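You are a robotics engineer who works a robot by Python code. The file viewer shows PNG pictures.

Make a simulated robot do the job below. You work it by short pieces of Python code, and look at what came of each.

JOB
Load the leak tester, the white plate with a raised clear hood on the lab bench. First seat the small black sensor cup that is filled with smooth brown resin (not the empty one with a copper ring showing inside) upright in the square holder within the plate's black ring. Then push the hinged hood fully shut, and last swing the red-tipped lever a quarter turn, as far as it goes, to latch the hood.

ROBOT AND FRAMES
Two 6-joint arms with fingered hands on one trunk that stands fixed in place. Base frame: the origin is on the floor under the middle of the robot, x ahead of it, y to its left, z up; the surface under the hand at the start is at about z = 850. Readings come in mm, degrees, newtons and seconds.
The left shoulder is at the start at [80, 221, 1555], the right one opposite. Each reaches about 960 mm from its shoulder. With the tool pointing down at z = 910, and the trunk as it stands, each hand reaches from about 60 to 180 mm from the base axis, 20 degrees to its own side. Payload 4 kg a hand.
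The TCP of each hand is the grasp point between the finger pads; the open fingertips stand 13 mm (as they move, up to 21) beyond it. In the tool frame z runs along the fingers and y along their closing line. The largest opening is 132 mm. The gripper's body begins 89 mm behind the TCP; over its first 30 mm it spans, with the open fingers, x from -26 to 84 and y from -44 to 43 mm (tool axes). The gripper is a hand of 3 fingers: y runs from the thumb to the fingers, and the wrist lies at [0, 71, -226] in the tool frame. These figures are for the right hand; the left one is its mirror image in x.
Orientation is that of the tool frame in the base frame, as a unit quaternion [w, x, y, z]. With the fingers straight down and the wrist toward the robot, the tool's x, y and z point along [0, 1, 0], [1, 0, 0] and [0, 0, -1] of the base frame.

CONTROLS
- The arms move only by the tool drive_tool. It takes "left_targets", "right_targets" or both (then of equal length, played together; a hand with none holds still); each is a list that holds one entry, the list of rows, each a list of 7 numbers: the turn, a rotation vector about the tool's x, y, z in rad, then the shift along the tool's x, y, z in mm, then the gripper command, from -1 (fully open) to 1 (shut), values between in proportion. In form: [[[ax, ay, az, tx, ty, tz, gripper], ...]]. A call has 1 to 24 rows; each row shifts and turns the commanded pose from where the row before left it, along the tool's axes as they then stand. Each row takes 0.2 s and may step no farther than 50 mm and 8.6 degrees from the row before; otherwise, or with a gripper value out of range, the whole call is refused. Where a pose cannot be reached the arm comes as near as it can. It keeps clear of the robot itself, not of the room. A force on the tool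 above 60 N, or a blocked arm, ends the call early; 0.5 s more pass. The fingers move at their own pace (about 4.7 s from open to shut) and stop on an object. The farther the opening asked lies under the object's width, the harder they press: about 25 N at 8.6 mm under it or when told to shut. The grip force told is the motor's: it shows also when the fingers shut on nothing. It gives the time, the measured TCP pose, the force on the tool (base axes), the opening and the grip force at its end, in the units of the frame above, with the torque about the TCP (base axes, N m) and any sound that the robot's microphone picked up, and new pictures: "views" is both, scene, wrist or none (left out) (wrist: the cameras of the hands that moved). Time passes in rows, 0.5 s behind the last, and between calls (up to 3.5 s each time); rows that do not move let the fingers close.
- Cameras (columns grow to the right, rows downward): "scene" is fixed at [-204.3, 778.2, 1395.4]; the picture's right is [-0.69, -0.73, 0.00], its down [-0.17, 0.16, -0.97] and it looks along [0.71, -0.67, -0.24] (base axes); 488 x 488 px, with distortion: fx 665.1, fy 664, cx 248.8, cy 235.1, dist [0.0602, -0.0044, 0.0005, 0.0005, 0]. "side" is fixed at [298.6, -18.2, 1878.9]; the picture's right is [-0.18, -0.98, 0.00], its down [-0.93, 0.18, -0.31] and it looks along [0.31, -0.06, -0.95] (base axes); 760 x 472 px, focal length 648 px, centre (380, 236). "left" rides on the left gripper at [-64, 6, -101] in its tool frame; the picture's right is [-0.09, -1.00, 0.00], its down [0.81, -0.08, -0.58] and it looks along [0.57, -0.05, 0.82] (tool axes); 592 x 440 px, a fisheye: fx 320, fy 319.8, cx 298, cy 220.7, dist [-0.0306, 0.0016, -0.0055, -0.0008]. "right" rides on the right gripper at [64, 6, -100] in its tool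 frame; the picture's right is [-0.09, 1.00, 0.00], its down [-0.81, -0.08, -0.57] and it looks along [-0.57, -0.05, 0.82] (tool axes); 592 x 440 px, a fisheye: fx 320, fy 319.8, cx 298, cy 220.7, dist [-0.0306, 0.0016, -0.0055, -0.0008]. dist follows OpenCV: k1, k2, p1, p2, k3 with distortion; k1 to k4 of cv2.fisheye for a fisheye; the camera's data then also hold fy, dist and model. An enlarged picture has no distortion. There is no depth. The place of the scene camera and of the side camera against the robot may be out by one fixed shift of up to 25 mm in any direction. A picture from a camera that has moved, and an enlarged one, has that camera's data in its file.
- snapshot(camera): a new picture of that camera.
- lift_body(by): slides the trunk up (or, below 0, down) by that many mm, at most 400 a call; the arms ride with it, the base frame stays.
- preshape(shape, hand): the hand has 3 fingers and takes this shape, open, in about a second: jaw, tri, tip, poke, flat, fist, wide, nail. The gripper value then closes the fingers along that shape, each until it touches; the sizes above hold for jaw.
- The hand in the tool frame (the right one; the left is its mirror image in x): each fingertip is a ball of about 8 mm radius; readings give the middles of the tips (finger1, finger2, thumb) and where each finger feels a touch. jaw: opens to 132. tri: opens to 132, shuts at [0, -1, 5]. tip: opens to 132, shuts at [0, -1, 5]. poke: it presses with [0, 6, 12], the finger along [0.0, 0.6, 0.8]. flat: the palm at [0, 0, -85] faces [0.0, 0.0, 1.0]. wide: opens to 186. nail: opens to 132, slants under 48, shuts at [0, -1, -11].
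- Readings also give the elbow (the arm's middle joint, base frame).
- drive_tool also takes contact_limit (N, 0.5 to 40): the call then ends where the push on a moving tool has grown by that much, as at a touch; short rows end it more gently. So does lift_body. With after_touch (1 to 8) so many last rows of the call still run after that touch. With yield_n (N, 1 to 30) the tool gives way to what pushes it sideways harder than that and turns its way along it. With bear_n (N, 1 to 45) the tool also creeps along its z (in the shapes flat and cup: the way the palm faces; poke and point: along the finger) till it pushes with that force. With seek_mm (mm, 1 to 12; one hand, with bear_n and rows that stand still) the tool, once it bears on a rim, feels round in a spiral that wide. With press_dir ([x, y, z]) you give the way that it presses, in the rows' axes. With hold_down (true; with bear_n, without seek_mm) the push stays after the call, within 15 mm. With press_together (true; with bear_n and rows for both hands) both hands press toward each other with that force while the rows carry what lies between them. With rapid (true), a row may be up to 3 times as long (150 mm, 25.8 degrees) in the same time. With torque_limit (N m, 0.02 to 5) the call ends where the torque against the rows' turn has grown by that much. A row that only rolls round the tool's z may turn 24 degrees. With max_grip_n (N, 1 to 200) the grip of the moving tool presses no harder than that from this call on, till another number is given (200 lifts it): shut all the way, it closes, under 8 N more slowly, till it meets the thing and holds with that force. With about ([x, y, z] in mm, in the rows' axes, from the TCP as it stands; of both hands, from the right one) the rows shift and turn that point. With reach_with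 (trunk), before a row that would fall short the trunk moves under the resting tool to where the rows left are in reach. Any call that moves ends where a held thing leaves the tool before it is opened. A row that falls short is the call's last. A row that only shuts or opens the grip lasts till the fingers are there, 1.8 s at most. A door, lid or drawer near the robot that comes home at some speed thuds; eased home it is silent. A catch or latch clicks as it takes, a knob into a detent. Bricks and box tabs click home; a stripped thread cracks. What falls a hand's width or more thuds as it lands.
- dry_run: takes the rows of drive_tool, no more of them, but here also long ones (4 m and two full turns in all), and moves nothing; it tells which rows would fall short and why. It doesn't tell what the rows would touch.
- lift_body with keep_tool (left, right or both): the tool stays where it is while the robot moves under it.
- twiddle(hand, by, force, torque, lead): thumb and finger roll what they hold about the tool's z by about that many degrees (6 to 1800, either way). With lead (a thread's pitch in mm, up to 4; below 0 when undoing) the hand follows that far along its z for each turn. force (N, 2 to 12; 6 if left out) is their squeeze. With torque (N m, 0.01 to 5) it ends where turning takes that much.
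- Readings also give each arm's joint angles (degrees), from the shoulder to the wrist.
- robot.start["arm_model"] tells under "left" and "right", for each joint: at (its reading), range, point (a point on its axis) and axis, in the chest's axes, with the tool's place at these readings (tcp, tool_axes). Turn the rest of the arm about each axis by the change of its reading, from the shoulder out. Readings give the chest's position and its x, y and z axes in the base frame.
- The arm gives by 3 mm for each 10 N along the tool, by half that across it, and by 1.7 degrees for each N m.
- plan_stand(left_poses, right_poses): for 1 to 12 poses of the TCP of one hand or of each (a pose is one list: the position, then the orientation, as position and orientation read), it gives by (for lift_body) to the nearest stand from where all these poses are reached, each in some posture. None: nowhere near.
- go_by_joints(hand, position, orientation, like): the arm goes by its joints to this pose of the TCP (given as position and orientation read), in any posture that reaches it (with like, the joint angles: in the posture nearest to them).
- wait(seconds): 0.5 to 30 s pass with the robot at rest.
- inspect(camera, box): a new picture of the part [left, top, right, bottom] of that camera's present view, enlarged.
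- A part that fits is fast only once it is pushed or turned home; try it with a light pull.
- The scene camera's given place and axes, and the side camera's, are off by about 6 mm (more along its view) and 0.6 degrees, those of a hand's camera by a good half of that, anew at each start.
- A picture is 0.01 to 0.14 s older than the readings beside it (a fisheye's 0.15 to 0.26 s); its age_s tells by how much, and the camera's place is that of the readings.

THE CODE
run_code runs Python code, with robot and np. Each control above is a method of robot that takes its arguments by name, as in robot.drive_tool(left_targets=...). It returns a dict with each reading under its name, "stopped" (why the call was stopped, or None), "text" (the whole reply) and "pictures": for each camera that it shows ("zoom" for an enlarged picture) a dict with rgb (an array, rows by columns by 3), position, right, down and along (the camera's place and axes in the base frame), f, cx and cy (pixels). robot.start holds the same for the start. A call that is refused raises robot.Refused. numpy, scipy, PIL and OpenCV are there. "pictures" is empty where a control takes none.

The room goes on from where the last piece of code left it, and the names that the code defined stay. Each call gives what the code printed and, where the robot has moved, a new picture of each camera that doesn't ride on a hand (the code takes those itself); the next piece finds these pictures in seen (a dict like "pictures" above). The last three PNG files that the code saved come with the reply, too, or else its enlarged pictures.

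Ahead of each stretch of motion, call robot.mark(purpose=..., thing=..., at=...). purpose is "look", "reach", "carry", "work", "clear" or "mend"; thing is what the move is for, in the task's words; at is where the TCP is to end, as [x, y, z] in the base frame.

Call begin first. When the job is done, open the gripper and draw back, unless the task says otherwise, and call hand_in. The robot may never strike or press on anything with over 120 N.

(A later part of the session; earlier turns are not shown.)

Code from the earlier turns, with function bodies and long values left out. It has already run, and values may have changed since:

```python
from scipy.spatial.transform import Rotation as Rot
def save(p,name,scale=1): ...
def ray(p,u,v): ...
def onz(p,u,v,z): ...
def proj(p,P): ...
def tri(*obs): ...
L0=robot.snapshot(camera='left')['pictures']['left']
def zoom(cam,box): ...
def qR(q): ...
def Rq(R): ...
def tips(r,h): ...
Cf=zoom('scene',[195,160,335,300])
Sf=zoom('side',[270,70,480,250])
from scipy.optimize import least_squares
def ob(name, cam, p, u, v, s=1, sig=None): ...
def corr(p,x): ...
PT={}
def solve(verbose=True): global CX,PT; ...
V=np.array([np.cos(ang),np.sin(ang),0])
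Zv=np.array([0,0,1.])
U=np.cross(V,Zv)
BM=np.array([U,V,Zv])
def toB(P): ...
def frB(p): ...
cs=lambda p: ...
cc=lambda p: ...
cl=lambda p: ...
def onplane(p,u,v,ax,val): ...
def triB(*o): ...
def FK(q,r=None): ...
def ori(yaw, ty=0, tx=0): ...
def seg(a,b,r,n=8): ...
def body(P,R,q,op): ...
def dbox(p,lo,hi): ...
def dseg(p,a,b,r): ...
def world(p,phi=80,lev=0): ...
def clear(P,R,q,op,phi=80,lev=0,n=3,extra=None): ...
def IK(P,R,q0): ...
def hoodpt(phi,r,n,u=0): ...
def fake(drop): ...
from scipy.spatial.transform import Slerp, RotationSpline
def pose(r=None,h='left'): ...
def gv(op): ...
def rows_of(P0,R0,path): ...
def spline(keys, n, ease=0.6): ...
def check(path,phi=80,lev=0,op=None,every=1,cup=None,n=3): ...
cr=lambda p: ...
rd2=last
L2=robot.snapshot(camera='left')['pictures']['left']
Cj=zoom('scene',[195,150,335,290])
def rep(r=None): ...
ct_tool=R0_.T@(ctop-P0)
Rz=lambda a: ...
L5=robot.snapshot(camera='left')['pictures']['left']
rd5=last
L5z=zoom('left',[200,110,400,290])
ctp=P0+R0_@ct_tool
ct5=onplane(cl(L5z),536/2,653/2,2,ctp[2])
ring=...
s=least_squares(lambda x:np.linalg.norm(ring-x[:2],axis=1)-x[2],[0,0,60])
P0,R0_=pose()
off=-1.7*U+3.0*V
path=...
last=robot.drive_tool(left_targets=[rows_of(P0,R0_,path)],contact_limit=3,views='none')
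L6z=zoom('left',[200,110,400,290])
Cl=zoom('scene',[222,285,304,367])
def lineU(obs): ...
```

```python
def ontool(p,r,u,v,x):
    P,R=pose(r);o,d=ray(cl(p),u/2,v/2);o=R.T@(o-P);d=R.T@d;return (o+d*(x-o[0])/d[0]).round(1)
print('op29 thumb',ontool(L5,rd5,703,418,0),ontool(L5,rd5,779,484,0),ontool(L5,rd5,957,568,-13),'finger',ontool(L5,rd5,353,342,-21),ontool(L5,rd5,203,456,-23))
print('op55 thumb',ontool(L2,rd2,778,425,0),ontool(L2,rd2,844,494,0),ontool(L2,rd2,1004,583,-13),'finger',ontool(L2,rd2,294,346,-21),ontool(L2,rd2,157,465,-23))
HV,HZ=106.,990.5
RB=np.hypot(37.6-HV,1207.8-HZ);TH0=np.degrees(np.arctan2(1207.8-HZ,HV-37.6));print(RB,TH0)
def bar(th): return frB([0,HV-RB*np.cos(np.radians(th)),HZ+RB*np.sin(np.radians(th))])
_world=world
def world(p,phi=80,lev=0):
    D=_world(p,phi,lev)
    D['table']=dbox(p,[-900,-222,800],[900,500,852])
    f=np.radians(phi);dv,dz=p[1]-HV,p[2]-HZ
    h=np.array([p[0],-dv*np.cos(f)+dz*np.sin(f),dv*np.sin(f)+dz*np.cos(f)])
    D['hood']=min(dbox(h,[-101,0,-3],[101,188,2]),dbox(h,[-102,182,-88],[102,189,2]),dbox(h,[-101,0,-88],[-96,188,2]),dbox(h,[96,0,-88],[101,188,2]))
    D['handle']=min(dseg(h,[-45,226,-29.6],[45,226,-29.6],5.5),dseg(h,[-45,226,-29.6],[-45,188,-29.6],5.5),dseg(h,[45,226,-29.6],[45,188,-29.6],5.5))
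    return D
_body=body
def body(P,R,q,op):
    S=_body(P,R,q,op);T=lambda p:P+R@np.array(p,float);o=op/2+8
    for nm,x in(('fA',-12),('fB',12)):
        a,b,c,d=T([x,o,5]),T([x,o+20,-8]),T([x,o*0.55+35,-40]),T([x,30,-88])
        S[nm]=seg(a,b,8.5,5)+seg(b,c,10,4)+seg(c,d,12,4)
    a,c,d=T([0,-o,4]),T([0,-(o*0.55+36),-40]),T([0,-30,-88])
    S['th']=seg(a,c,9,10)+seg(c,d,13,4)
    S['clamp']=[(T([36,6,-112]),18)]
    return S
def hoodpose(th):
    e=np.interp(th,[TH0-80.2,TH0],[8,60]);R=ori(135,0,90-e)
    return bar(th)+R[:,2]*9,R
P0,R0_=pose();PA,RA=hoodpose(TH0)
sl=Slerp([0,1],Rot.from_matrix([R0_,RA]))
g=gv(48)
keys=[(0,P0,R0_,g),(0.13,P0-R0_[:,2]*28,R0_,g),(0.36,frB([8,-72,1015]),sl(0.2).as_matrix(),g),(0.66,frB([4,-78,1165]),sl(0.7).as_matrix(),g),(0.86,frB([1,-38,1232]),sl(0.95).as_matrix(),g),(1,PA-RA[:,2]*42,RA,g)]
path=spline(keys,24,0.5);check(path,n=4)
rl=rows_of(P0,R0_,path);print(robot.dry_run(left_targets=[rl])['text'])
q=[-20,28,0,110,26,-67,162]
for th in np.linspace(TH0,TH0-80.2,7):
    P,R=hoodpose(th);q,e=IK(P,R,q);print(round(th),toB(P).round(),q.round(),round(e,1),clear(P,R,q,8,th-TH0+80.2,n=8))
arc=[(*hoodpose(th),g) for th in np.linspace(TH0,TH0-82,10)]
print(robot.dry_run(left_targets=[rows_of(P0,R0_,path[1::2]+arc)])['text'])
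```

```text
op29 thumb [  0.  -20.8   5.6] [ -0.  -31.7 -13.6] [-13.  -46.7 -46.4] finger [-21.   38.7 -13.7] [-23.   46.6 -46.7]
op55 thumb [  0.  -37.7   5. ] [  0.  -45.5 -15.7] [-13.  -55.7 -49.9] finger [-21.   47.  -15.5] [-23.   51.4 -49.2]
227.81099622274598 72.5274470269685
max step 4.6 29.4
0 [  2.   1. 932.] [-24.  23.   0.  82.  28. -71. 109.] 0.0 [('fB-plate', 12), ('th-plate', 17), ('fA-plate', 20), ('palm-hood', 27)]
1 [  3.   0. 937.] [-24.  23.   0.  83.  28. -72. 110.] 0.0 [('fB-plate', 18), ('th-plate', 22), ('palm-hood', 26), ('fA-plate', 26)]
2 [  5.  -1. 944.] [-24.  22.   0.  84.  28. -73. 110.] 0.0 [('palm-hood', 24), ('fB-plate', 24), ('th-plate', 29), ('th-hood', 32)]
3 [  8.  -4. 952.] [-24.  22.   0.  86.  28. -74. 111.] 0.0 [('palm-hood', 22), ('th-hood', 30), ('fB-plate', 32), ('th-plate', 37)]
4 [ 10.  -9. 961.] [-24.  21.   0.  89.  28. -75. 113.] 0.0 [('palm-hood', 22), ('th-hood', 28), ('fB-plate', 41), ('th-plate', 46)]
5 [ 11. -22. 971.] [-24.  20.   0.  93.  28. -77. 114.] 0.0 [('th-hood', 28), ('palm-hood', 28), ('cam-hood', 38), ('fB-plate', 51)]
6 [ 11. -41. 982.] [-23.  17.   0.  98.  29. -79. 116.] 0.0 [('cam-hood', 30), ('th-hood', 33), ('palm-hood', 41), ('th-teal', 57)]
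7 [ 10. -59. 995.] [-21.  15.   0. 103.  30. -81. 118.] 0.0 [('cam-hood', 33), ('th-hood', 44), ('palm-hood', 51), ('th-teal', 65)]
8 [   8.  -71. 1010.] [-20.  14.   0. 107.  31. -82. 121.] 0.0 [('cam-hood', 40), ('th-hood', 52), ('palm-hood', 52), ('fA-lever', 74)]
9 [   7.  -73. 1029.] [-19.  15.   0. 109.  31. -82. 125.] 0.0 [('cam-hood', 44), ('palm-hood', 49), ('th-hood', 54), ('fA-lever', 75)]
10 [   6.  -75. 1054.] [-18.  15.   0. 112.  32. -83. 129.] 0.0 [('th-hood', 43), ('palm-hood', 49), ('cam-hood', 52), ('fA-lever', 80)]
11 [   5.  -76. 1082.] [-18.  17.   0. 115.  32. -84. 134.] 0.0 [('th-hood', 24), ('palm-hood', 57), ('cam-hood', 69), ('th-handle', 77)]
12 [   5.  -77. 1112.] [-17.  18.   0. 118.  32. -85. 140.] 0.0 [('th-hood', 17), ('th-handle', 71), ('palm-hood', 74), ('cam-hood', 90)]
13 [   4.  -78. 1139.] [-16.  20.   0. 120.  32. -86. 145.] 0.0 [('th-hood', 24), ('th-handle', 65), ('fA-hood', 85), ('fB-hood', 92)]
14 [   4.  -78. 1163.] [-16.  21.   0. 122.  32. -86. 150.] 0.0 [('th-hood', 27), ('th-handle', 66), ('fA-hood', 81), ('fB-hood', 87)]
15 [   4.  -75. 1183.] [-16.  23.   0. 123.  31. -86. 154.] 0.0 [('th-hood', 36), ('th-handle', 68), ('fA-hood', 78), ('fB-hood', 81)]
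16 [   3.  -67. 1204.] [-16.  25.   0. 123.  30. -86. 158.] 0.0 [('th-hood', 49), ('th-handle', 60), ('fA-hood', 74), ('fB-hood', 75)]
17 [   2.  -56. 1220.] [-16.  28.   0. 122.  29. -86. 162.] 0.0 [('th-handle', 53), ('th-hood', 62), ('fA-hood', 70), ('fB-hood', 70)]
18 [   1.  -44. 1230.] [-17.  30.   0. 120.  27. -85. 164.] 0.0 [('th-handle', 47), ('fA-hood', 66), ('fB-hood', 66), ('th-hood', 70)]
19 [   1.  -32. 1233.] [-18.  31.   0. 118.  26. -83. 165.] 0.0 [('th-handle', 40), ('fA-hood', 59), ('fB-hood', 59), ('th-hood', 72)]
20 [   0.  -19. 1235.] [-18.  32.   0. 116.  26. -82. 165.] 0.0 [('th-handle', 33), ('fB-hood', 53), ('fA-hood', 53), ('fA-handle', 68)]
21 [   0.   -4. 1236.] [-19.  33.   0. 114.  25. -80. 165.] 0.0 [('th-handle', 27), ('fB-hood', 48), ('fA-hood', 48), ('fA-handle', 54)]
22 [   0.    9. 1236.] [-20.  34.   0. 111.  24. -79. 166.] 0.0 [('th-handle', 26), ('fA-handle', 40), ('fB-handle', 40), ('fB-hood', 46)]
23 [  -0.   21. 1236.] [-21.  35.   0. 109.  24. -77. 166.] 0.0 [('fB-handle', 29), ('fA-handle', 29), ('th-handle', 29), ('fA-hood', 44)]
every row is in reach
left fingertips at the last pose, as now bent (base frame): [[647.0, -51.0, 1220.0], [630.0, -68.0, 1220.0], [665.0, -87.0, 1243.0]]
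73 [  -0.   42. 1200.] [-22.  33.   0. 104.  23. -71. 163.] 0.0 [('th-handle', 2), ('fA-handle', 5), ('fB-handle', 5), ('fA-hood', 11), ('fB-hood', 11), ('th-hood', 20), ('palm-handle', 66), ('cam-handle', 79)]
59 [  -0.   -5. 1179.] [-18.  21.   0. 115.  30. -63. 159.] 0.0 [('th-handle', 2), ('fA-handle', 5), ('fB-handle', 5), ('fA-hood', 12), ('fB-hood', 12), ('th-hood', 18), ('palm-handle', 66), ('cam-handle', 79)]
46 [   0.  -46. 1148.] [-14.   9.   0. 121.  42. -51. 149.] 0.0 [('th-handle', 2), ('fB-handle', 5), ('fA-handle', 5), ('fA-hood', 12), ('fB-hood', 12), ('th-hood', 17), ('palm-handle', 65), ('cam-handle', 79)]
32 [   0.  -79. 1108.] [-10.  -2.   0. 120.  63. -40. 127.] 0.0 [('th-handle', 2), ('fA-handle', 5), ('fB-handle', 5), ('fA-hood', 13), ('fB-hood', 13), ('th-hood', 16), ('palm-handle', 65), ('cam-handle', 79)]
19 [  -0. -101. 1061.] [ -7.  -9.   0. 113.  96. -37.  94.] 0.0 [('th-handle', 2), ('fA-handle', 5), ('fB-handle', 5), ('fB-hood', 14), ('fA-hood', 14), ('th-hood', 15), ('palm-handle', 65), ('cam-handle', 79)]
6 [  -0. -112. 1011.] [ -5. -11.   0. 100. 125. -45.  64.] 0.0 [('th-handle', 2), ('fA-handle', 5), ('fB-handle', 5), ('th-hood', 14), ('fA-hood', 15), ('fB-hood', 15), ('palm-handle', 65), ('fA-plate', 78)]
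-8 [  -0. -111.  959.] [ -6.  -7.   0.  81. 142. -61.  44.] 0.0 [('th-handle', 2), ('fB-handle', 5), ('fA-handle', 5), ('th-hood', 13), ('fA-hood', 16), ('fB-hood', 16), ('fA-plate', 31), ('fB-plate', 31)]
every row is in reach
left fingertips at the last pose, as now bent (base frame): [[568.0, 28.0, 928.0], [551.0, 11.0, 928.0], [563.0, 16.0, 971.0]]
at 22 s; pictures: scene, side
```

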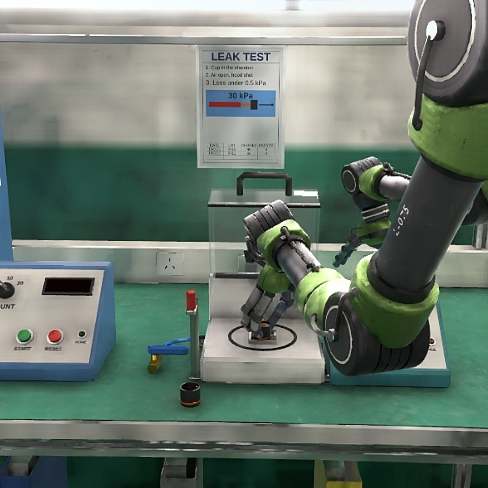

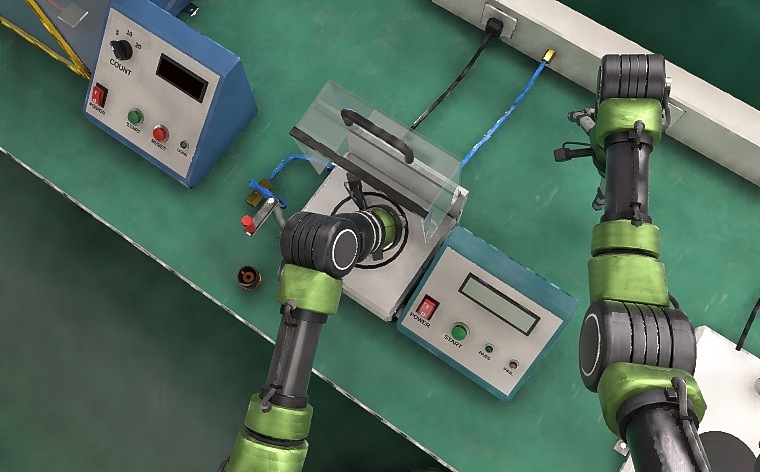

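```python
P0,R0_=pose()
PE=frB([8,-78,1005]);RE=sl(0.2).as_matrix()
path=spline([(0,P0,R0_,g),(0.36,P0-R0_[:,2]*28,R0_,g),(1,PE,RE,g)],8,0.4);check(path,n=3)
robot.mark(purpose='clear',thing='sensor cup in the square holder',at=[float(a) for a in PE])
last=robot.drive_tool(left_targets=[[[0,0,0,0,0,0,g],[0,0,0,0,0,0,g]]+rows_of(P0,R0_,path)],views='none');rep()
L7=robot.snapshot(camera='left')['pictures']['left'];save(L7,'l7.png',2)
Cl=zoom('scene',[222,285,304,367]);save(Cl,'cl.png',2)
```

```text
max step 2.6 21.2
0 [  2.   1. 934.] [-24.  23.   0.  82.  28. -71. 109.] 0.0 [('fB-plate', 15), ('th-plate', 19), ('fA-plate', 23)]
1 [  5.  -1. 943.] [-24.  23.   0.  84.  28. -73. 110.] 0.0 [('fB-plate', 23), ('palm-hood', 25), ('th-plate', 28)]
2 [  8.  -4. 953.] [-25.  22.   0.  87.  28. -74. 112.] 0.0 [('palm-hood', 22), ('th-hood', 29), ('fB-plate', 34)]
3 [ 11. -12. 965.] [-24.  21.   0.  90.  28. -76. 113.] 0.0 [('palm-hood', 23), ('th-hood', 28), ('fB-plate', 45)]
4 [ 11. -25. 976.] [-23.  19.   0.  94.  28. -77. 116.] 0.0 [('th-hood', 29), ('palm-hood', 31), ('cam-hood', 33)]
5 [ 11. -44. 987.] [-22.  17.   0.  99.  29. -78. 118.] 0.0 [('cam-hood', 29), ('th-hood', 36), ('palm-hood', 43)]
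6 [  9. -62. 997.] [-21.  15.   0. 104.  30. -80. 120.] 0.0 [('cam-hood', 37), ('th-hood', 47), ('palm-hood', 52)]
7 [   8.  -78. 1005.] [-19.  13.   0. 108.  31. -81. 121.] 0.0 [('cam-hood', 50), ('th-hood', 58), ('palm-hood', 61)]
time_s: 25.4
left_position: [575.5, -8.9, 1003.5]
left_orientation: [0.16, -0.097, 0.981, -0.043]
left_contact_force: [0.2, -0.1, -0.3]
left_wrist_torque: [-0.01, 0.02, 0.01]
left_opening: 48.0
left_gripper_force: 0.0
left_fingertips: [[-11.9, 31.6, 5.2], [12.6, 31.8, 4.5], [-0.2, -33.0, 3.9]]
left_joint angles: [-19.9, 12.6, 0.0, 108.2, 30.9, -81.0, 120.7]
left joints allow a turn about the tool's z of: [50.0, -40.0]
chest position: [5.5, -1.9, 1425.1]
stopped None B [   9.1  -76.  1003.5]
at 25 s; pictures: scene, side, l7.png, cl.png
```

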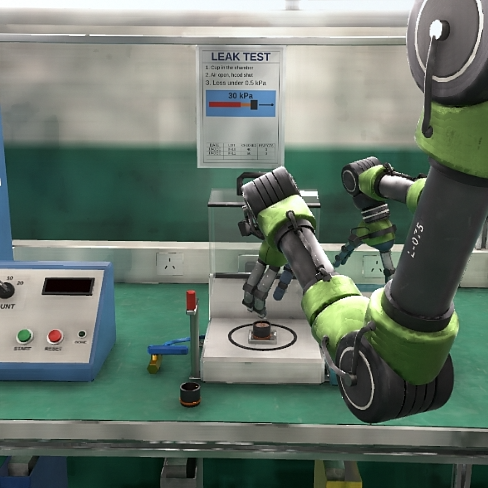

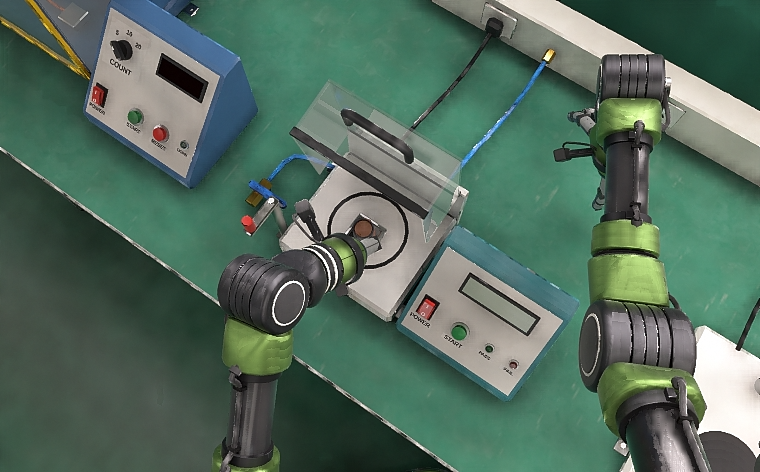

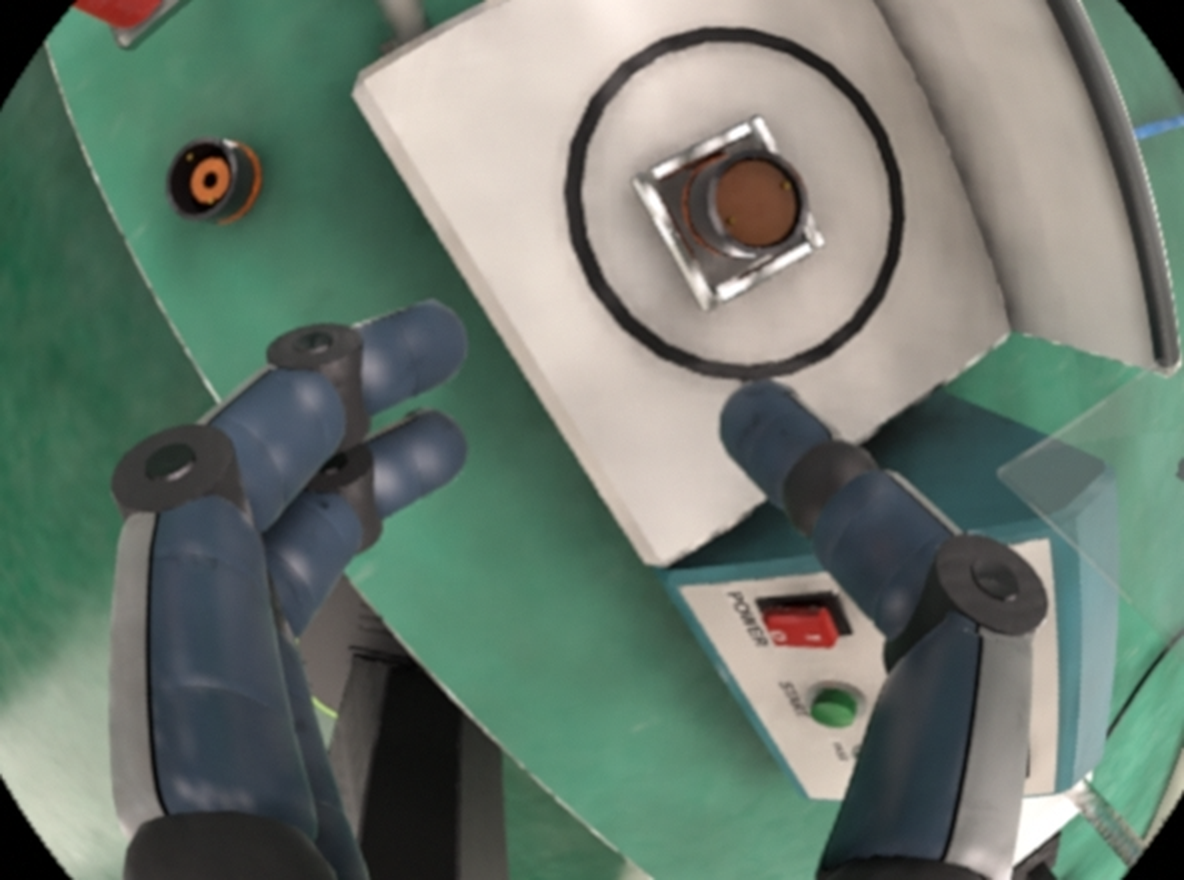

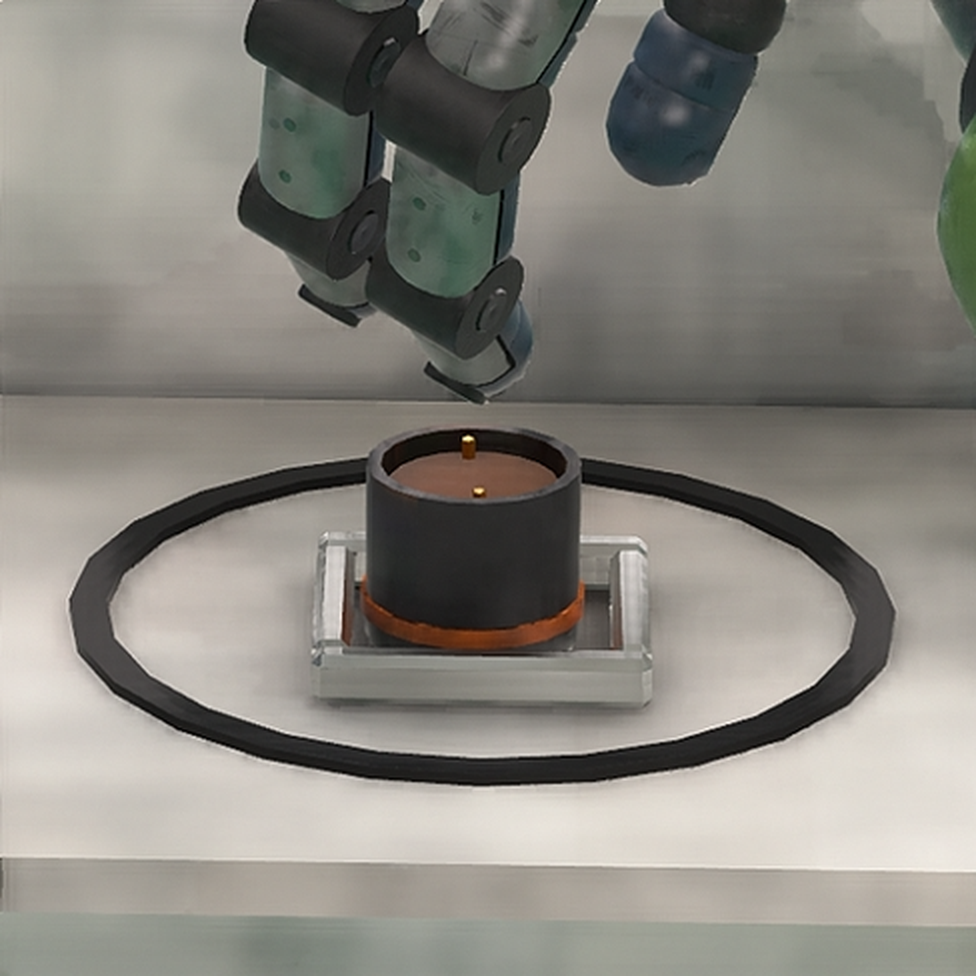

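```python
def hoodpose(th):
    e=np.interp(th,[TH0-80.2,TH0],[10,60]);R=ori(135,0,90-e)
    return bar(th)+R[:,2]*11,R
print('rod',lineU([(cc(Cf),240,405),(cl(L7),1120/2,140/2),(cl(L7),1160/2,330/2)]))
P0,R0_=pose();PA,RA=hoodpose(TH0)
sl=Slerp([0,1],Rot.from_matrix([R0_,RA]))
keys=[(0,P0,R0_,g),(0.38,frB([4,-86,1160]),sl(0.65).as_matrix(),g),(0.58,frB([1,-42,1228]),sl(0.95).as_matrix(),g),(0.76,PA-RA[:,2]*42,RA,g),(1,PA,RA,g)]
path=spline(keys,22,0.6);check(path,n=3)
robot.mark(purpose='reach',thing='hinged hood',at=[float(a) for a in PA])
last=robot.drive_tool(left_targets=[rows_of(P0,R0_,path)],views='none');rep();print(toB(PA));rd8=last
L8=robot.snapshot(camera='left')['pictures']['left'];save(L8,'l8.png',2)
print(proj(cl(L8),[bar(TH0)+U*a for a in(-30,0,30)])*2)
```

```text
rod (array([109.1, 991. ]), array([ 0. , -0.6,  0.6]))
max step 4.2 28.1
0 [   8.  -78. 1013.] [-19.  13.   0. 109.  31. -81. 122.] 0.0 [('cam-hood', 49), ('th-hood', 57), ('palm-hood', 58)]
1 [   7.  -79. 1026.] [-19.  13.   0. 110.  32. -82. 124.] 0.0 [('cam-hood', 51), ('palm-hood', 56), ('th-hood', 59)]
2 [   6.  -81. 1042.] [-18.  14.   0. 112.  32. -83. 127.] 0.0 [('cam-hood', 56), ('palm-hood', 56), ('th-hood', 56)]
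3 [   6.  -83. 1059.] [-18.  15.   0. 114.  32. -83. 130.] 0.0 [('th-hood', 46), ('palm-hood', 58), ('cam-hood', 63)]
4 [   5.  -84. 1078.] [-17.  15.   0. 116.  33. -84. 134.] 0.0 [('th-hood', 33), ('palm-hood', 64), ('cam-hood', 74)]
5 [   4.  -85. 1098.] [-17.  16.   0. 118.  33. -85. 138.] 0.0 [('th-hood', 27), ('palm-hood', 74), ('th-handle', 81)]
6 [   4.  -86. 1118.] [-16.  17.   0. 120.  33. -85. 142.] 0.0 [('th-hood', 28), ('th-handle', 78), ('palm-hood', 86)]
7 [   4.  -86. 1140.] [-16.  19.   0. 122.  33. -86. 146.] 0.0 [('th-hood', 33), ('th-handle', 74), ('fA-hood', 93)]
8 [   4.  -86. 1161.] [-15.  20.   0. 123.  32. -86. 151.] 0.0 [('th-hood', 34), ('th-handle', 74), ('fA-hood', 90)]
9 [   4.  -80. 1185.] [-15.  22.   0. 124.  31. -86. 156.] 0.0 [('th-hood', 40), ('th-handle', 73), ('fA-hood', 83)]
10 [   2.  -65. 1209.] [-16.  26.   0. 123.  29. -86. 160.] 0.0 [('th-hood', 54), ('th-handle', 59), ('fA-hood', 74)]
11 [   1.  -48. 1226.] [-17.  29.   0. 121.  28. -84. 164.] 0.0 [('th-handle', 48), ('fA-hood', 66), ('fB-hood', 66)]
12 [   1.  -29. 1230.] [-18.  30.   0. 118.  26. -82. 165.] 0.0 [('th-handle', 36), ('fA-hood', 55), ('fB-hood', 55)]
13 [   0.   -5. 1233.] [-19.  32.   0. 114.  25. -80. 166.] 0.0 [('th-handle', 25), ('fB-hood', 46), ('fA-hood', 46)]
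14 [   0.   15. 1234.] [-20.  34.   0. 110.  24. -78. 166.] 0.0 [('th-handle', 25), ('fB-handle', 34), ('fA-handle', 34)]
15 [  -0.   25. 1234.] [-21.  35.   0. 108.  23. -77. 166.] 0.0 [('fA-handle', 24), ('fB-handle', 24), ('th-handle', 28)]
16 [  -0.   32. 1231.] [-21.  36.   0. 107.  23. -75. 165.] 0.0 [('fA-handle', 17), ('fB-handle', 17), ('th-handle', 28)]
17 [  -0.   36. 1225.] [-21.  35.   0. 106.  23. -74. 165.] 0.0 [('fA-handle', 13), ('fB-handle', 13), ('th-handle', 27)]
18 [  -0.   40. 1218.] [-21.  35.   0. 105.  23. -73. 164.] 0.0 [('fA-handle', 11), ('fB-handle', 11), ('fB-hood', 22)]
19 [  -0.   42. 1211.] [-22.  34.   0. 104.  23. -72. 164.] 0.0 [('fA-handle', 13), ('fB-handle', 13), ('fB-hood', 15)]
20 [  -0.   43. 1204.] [-22.  34.   0. 104.  23. -71. 164.] 0.0 [('fB-hood', 8), ('fA-hood', 8), ('fA-handle', 18)]
21 [  -0.   43. 1198.] [-22.  33.   0. 104.  23. -70. 163.] 0.0 [('fA-hood', 2), ('fB-hood', 2), ('th-handle', 21)]
time_s: 30.2
left_position: [665.9, -84.1, 1199.0]
left_orientation: [0.099, -0.371, 0.891, -0.241]
left_contact_force: [0.0, 0.8, 0.2]
left_wrist_torque: [0.02, -0.02, 0.01]
left_opening: 48.0
left_gripper_force: 0.0
left_fingertips: [[-11.9, 31.6, 5.2], [12.6, 31.8, 4.5], [-0.2, -33.0, 3.9]]
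left_joint angles: [-21.5, 32.9, 0.0, 105.3, 23.2, -71.0, 163.9]
left joints allow a turn about the tool's z of: [90.0, 0.0]
chest position: [6.2, -2.3, 1425.1]
stopped None B [  -1.6   41.1 1199. ]
[  -0.      43.1   1198.274]
[[624.639 298.936]
 [604.37  460.761]
 [589.296 578.526]]
at 30 s; pictures: scene, side, l8.png
```

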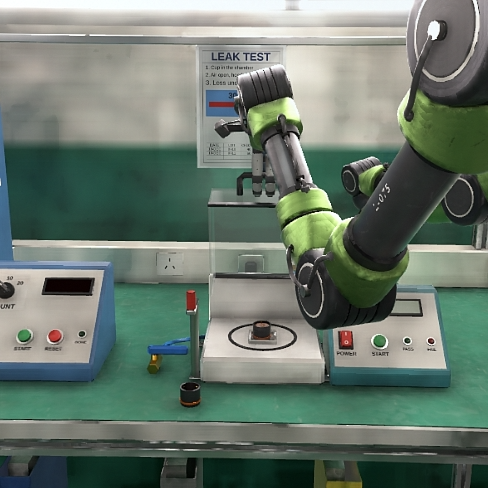

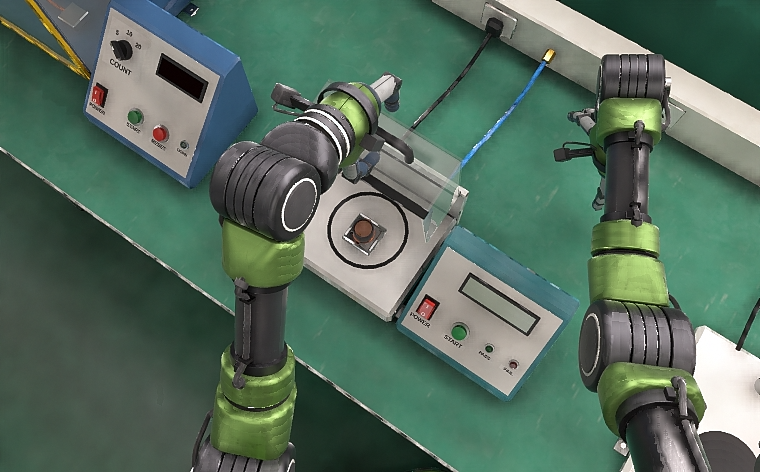

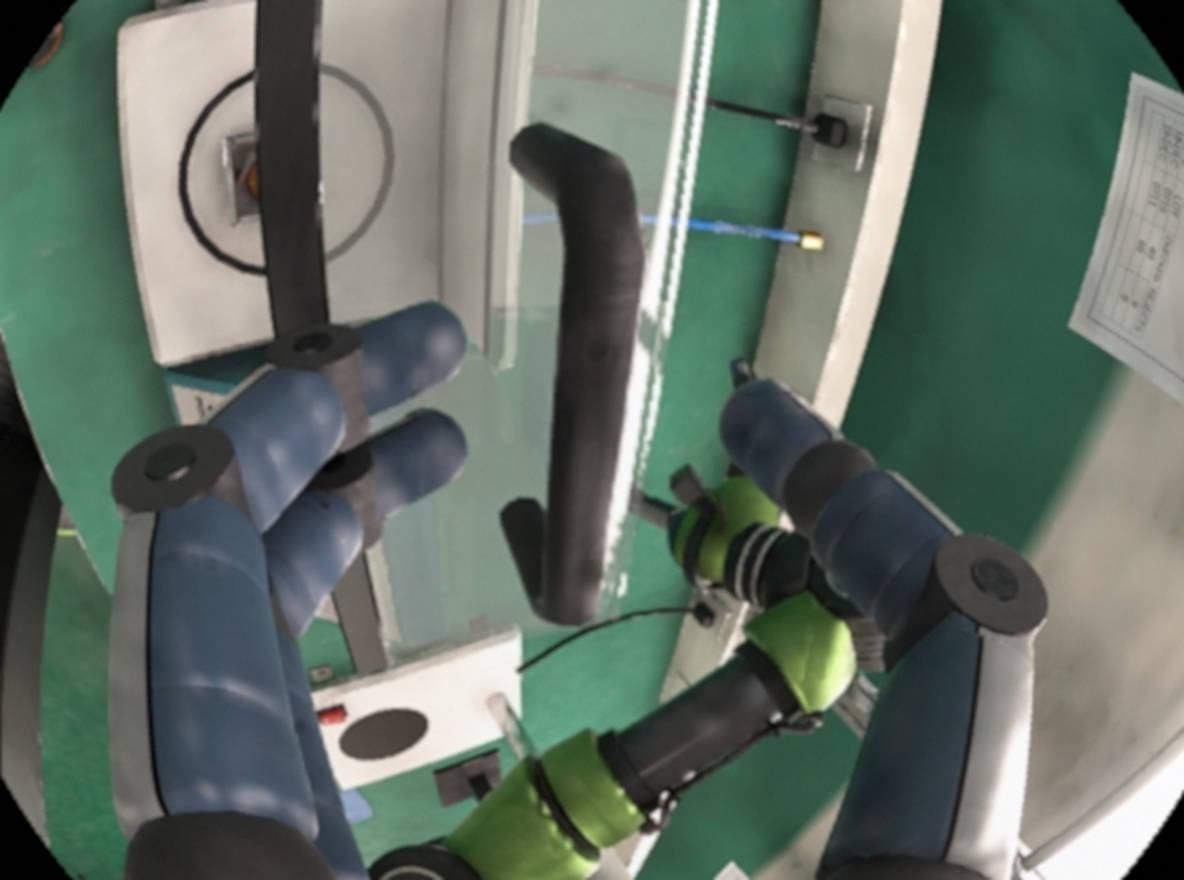

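```python
Ps,Rs=pose(robot.start);Bc=np.array([L0['right'],L0['down'],L0['along']]).T
MR=Rs.T@Bc;Mt=Rs.T@(L0['position']-Ps)
def now():
    p=robot.snapshot(camera='left')['pictures']['left'];B=np.array([p['right'],p['down'],p['along']]).T
    R=Rot.from_matrix(B@MR.T).as_matrix();return p['position']-R@Mt,R
P0,R0_=now();print(toB(P0))
print('bar',lineU([(cc(Cj),242,88),(cl(L8),586/2,461/2),(cl(L8),600/2,300/2)]))
gc=gv(9)
ths=TH0-np.array([1,2.5,4,5.5,7,8.5,10])
path=[(*hoodpose(t),gc) for t in ths]
robot.mark(purpose='work',thing='hinged hood',at=[float(a) for a in hoodpose(TH0-80.2)[0]])
last=robot.drive_tool(left_targets=[[[0,0,0,0,0,0,gc]]+rows_of(P0,R0_,path)],contact_limit=20,max_grip_n=25,views='none');rep();print(toB(path[-1][0]))
L9=robot.snapshot(camera='left')['pictures']['left'];save(L9,'l9.png',2)
```

```text
[  -1.486   41.053 1200.107]
bar (array([  33.1, 1208.5]), array([ 0. , -0.2,  0.2]))
time_s: 33.2
left_position: [641.0, -62.5, 1182.7]
left_orientation: [0.117, -0.362, 0.879, -0.287]
left_contact_force: [1.8, -1.4, 0.9]
left_wrist_torque: [0.02, 0.01, 0.02]
left_opening: 8.8
left_gripper_force: 0.0
left_fingertips: [[-12.3, 12.1, 5.1], [12.8, 12.5, 4.8], [0.6, -12.5, 4.1]]
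left_touch: [-, -, [0.4, -11.8, -7.3]]
left_joint angles: [-19.2, 24.2, 0.0, 113.3, 27.8, -65.4, 160.9]
left joints allow a turn about the tool's z of: [90.0, -10.0]
chest position: [6.0, -2.2, 1425.1]
stopped None B [   0.7    8.2 1182.7]
[  -0.       7.407 1183.749]
at 33 s; pictures: scene, side, l9.png
```

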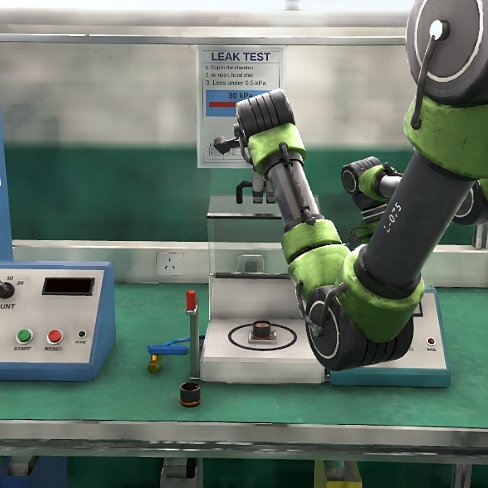

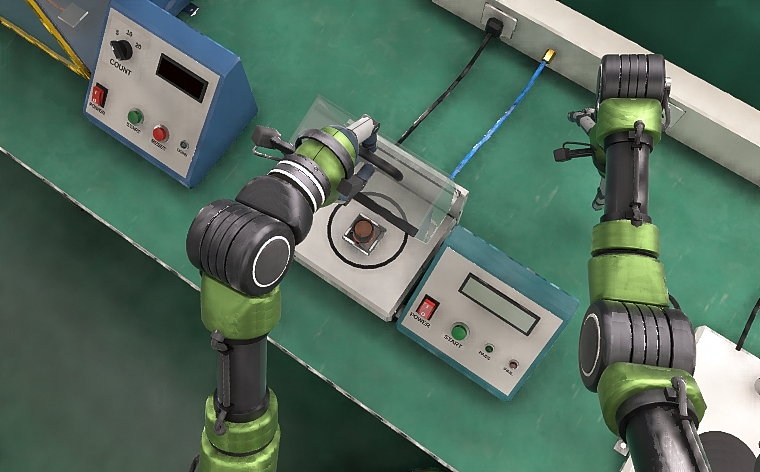

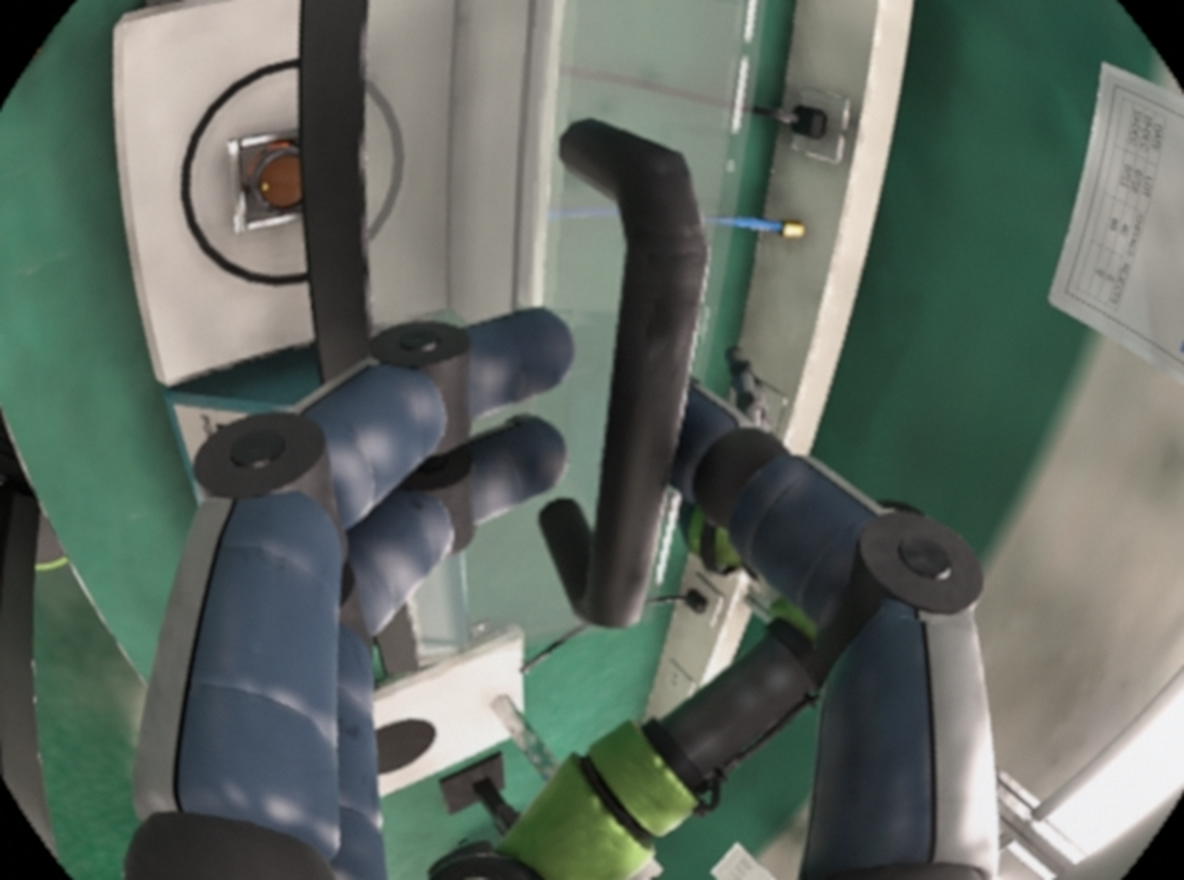

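```python
Pc,Rc,_=path[-1]
s=np.linspace(0,1,21)[1:];s=0.4*s+0.6*(3*s*s-2*s**3)
ths=(TH0-10)+(-3-(TH0-10))*s
path=[(*hoodpose(t),gc) for t in ths]
rl=rows_of(Pc,Rc,path)
t=robot.dry_run(left_targets=[rl])['text'];assert t.startswith('every row'),t
robot.mark(purpose='work',thing='hinged hood',at=[float(a) for a in hoodpose(TH0-80.2)[0]])
last=robot.drive_tool(left_targets=[rl],views='none');rep();print(toB(path[-1][0]))
L9=robot.snapshot(camera='left')['pictures']['left'];save(L9,'l9.png',2)
Cm=zoom('scene',[180,250,340,410]);save(Cm,'cm.png',2)
```

```text
time_s: 37.7
left_position: [557.9, 22.6, 975.6]
left_orientation: [0.24, -0.299, 0.722, -0.576]
left_contact_force: [-0.3, -0.6, 1.6]
left_wrist_torque: [0.0, 0.03, 0.0]
left_opening: 9.9
left_gripper_force: 0.0
left_fingertips: [[-12.3, 12.1, 5.1], [12.8, 12.5, 4.8], [-0.6, -13.9, 4.2]]
left_touch: [-, -, [0.6, -12.4, -8.2]]
left_joint angles: [-5.7, -9.0, 0.0, 90.1, 134.8, -52.7, 51.8]
left joints allow a turn about the tool's z of: [270.0, -40.0]
chest position: [3.1, -1.0, 1425.2]
stopped None B [  -0.7 -110.7  975.6]
[   0.    -110.777  976.119]
at 38 s; pictures: scene, side, l9.png, cm.png
```

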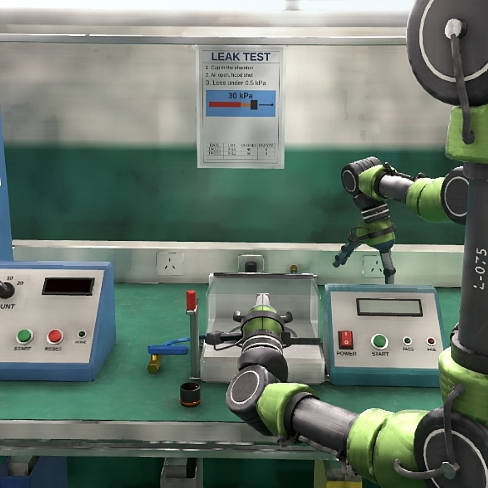

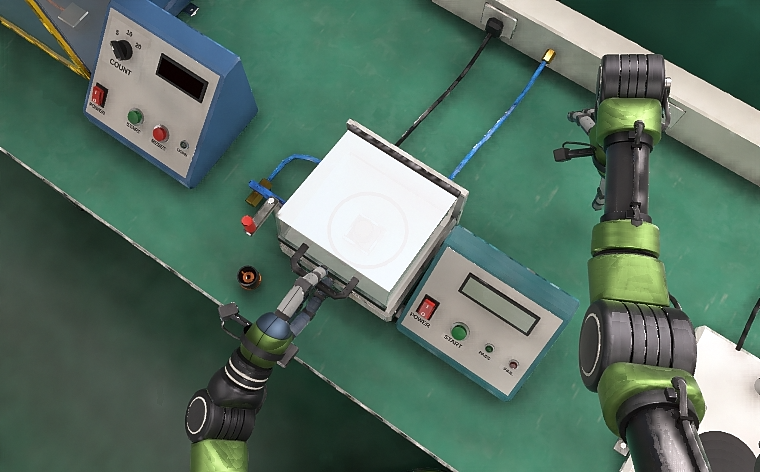

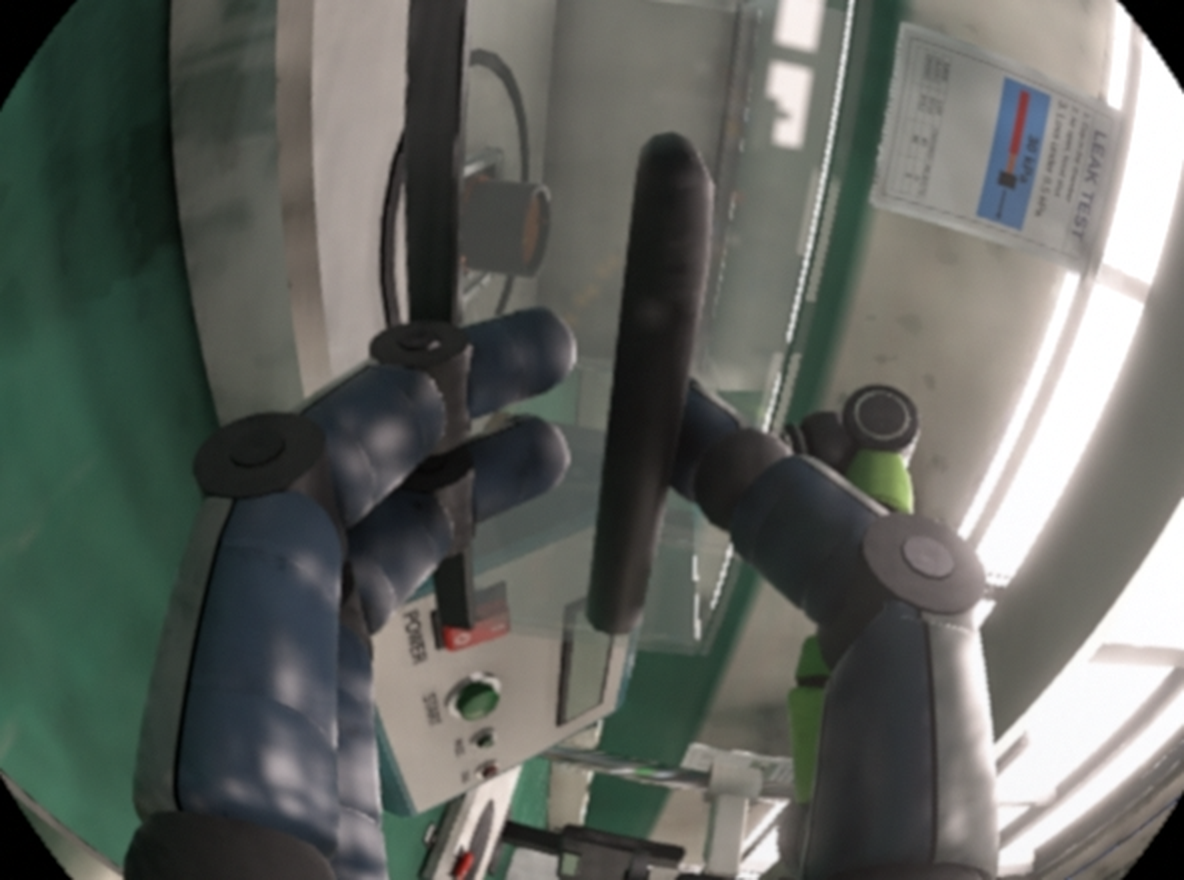

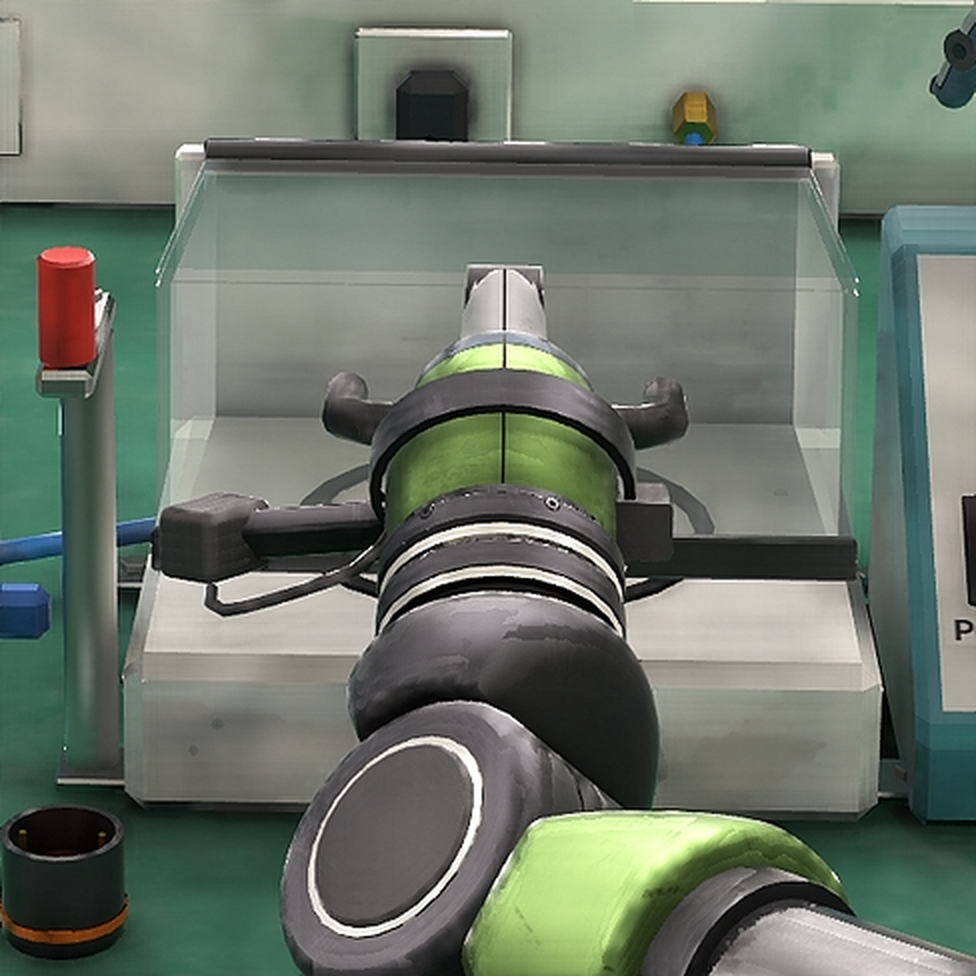

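```python
Pc,Rc,_=path[-1]
ths=[-4,-5.1,-6.2,-7.2,-8,-8.7,-9.3,-9.8,-10.2,-10.6,-11,-11.4,-11.8,-12.2,-12.6,-13]
path=[(bar(t)+Rc[:,2]*11,Rc,gc) for t in ths]
robot.mark(purpose='work',thing='hinged hood',at=[float(a) for a in path[8][0]])
last=robot.drive_tool(left_targets=[rows_of(Pc,Rc,path)],contact_limit=7,views='none');rep()
L9=robot.snapshot(camera='left')['pictures']['left'];save(L9,'l9.png',2)
Cm=zoom('scene',[180,250,340,410]);save(Cm,'cm.png',2)
Cn=zoom('scene',[260,310,342,392]);save(Cn,'cn.png',2)
```

```text
time_s: 41.6
left_position: [562.5, 18.5, 938.6]
left_orientation: [0.24, -0.298, 0.723, -0.576]
left_contact_force: [0.5, 0.3, 7.3]
left_wrist_torque: [0.03, 0.02, -0.01]
left_opening: 9.1
left_gripper_force: 0.1
left_fingertips: [[-12.3, 12.1, 5.1], [12.8, 12.5, 4.8], [-0.1, -15.9, 5.8]]
left_touch: [-, -, [0.3, -19.4, -13.2]]
left_joint angles: [-6.4, -6.4, 0.0, 80.9, 138.5, -57.0, 45.7]
left joints allow a turn about the tool's z of: [270.0, -30.0]
chest position: [2.9, -1.3, 1425.9]
stopped None B [  -1.  -104.5  938.6]
at 42 s; pictures: scene, side, l9.png, cm.png, cn.png
```

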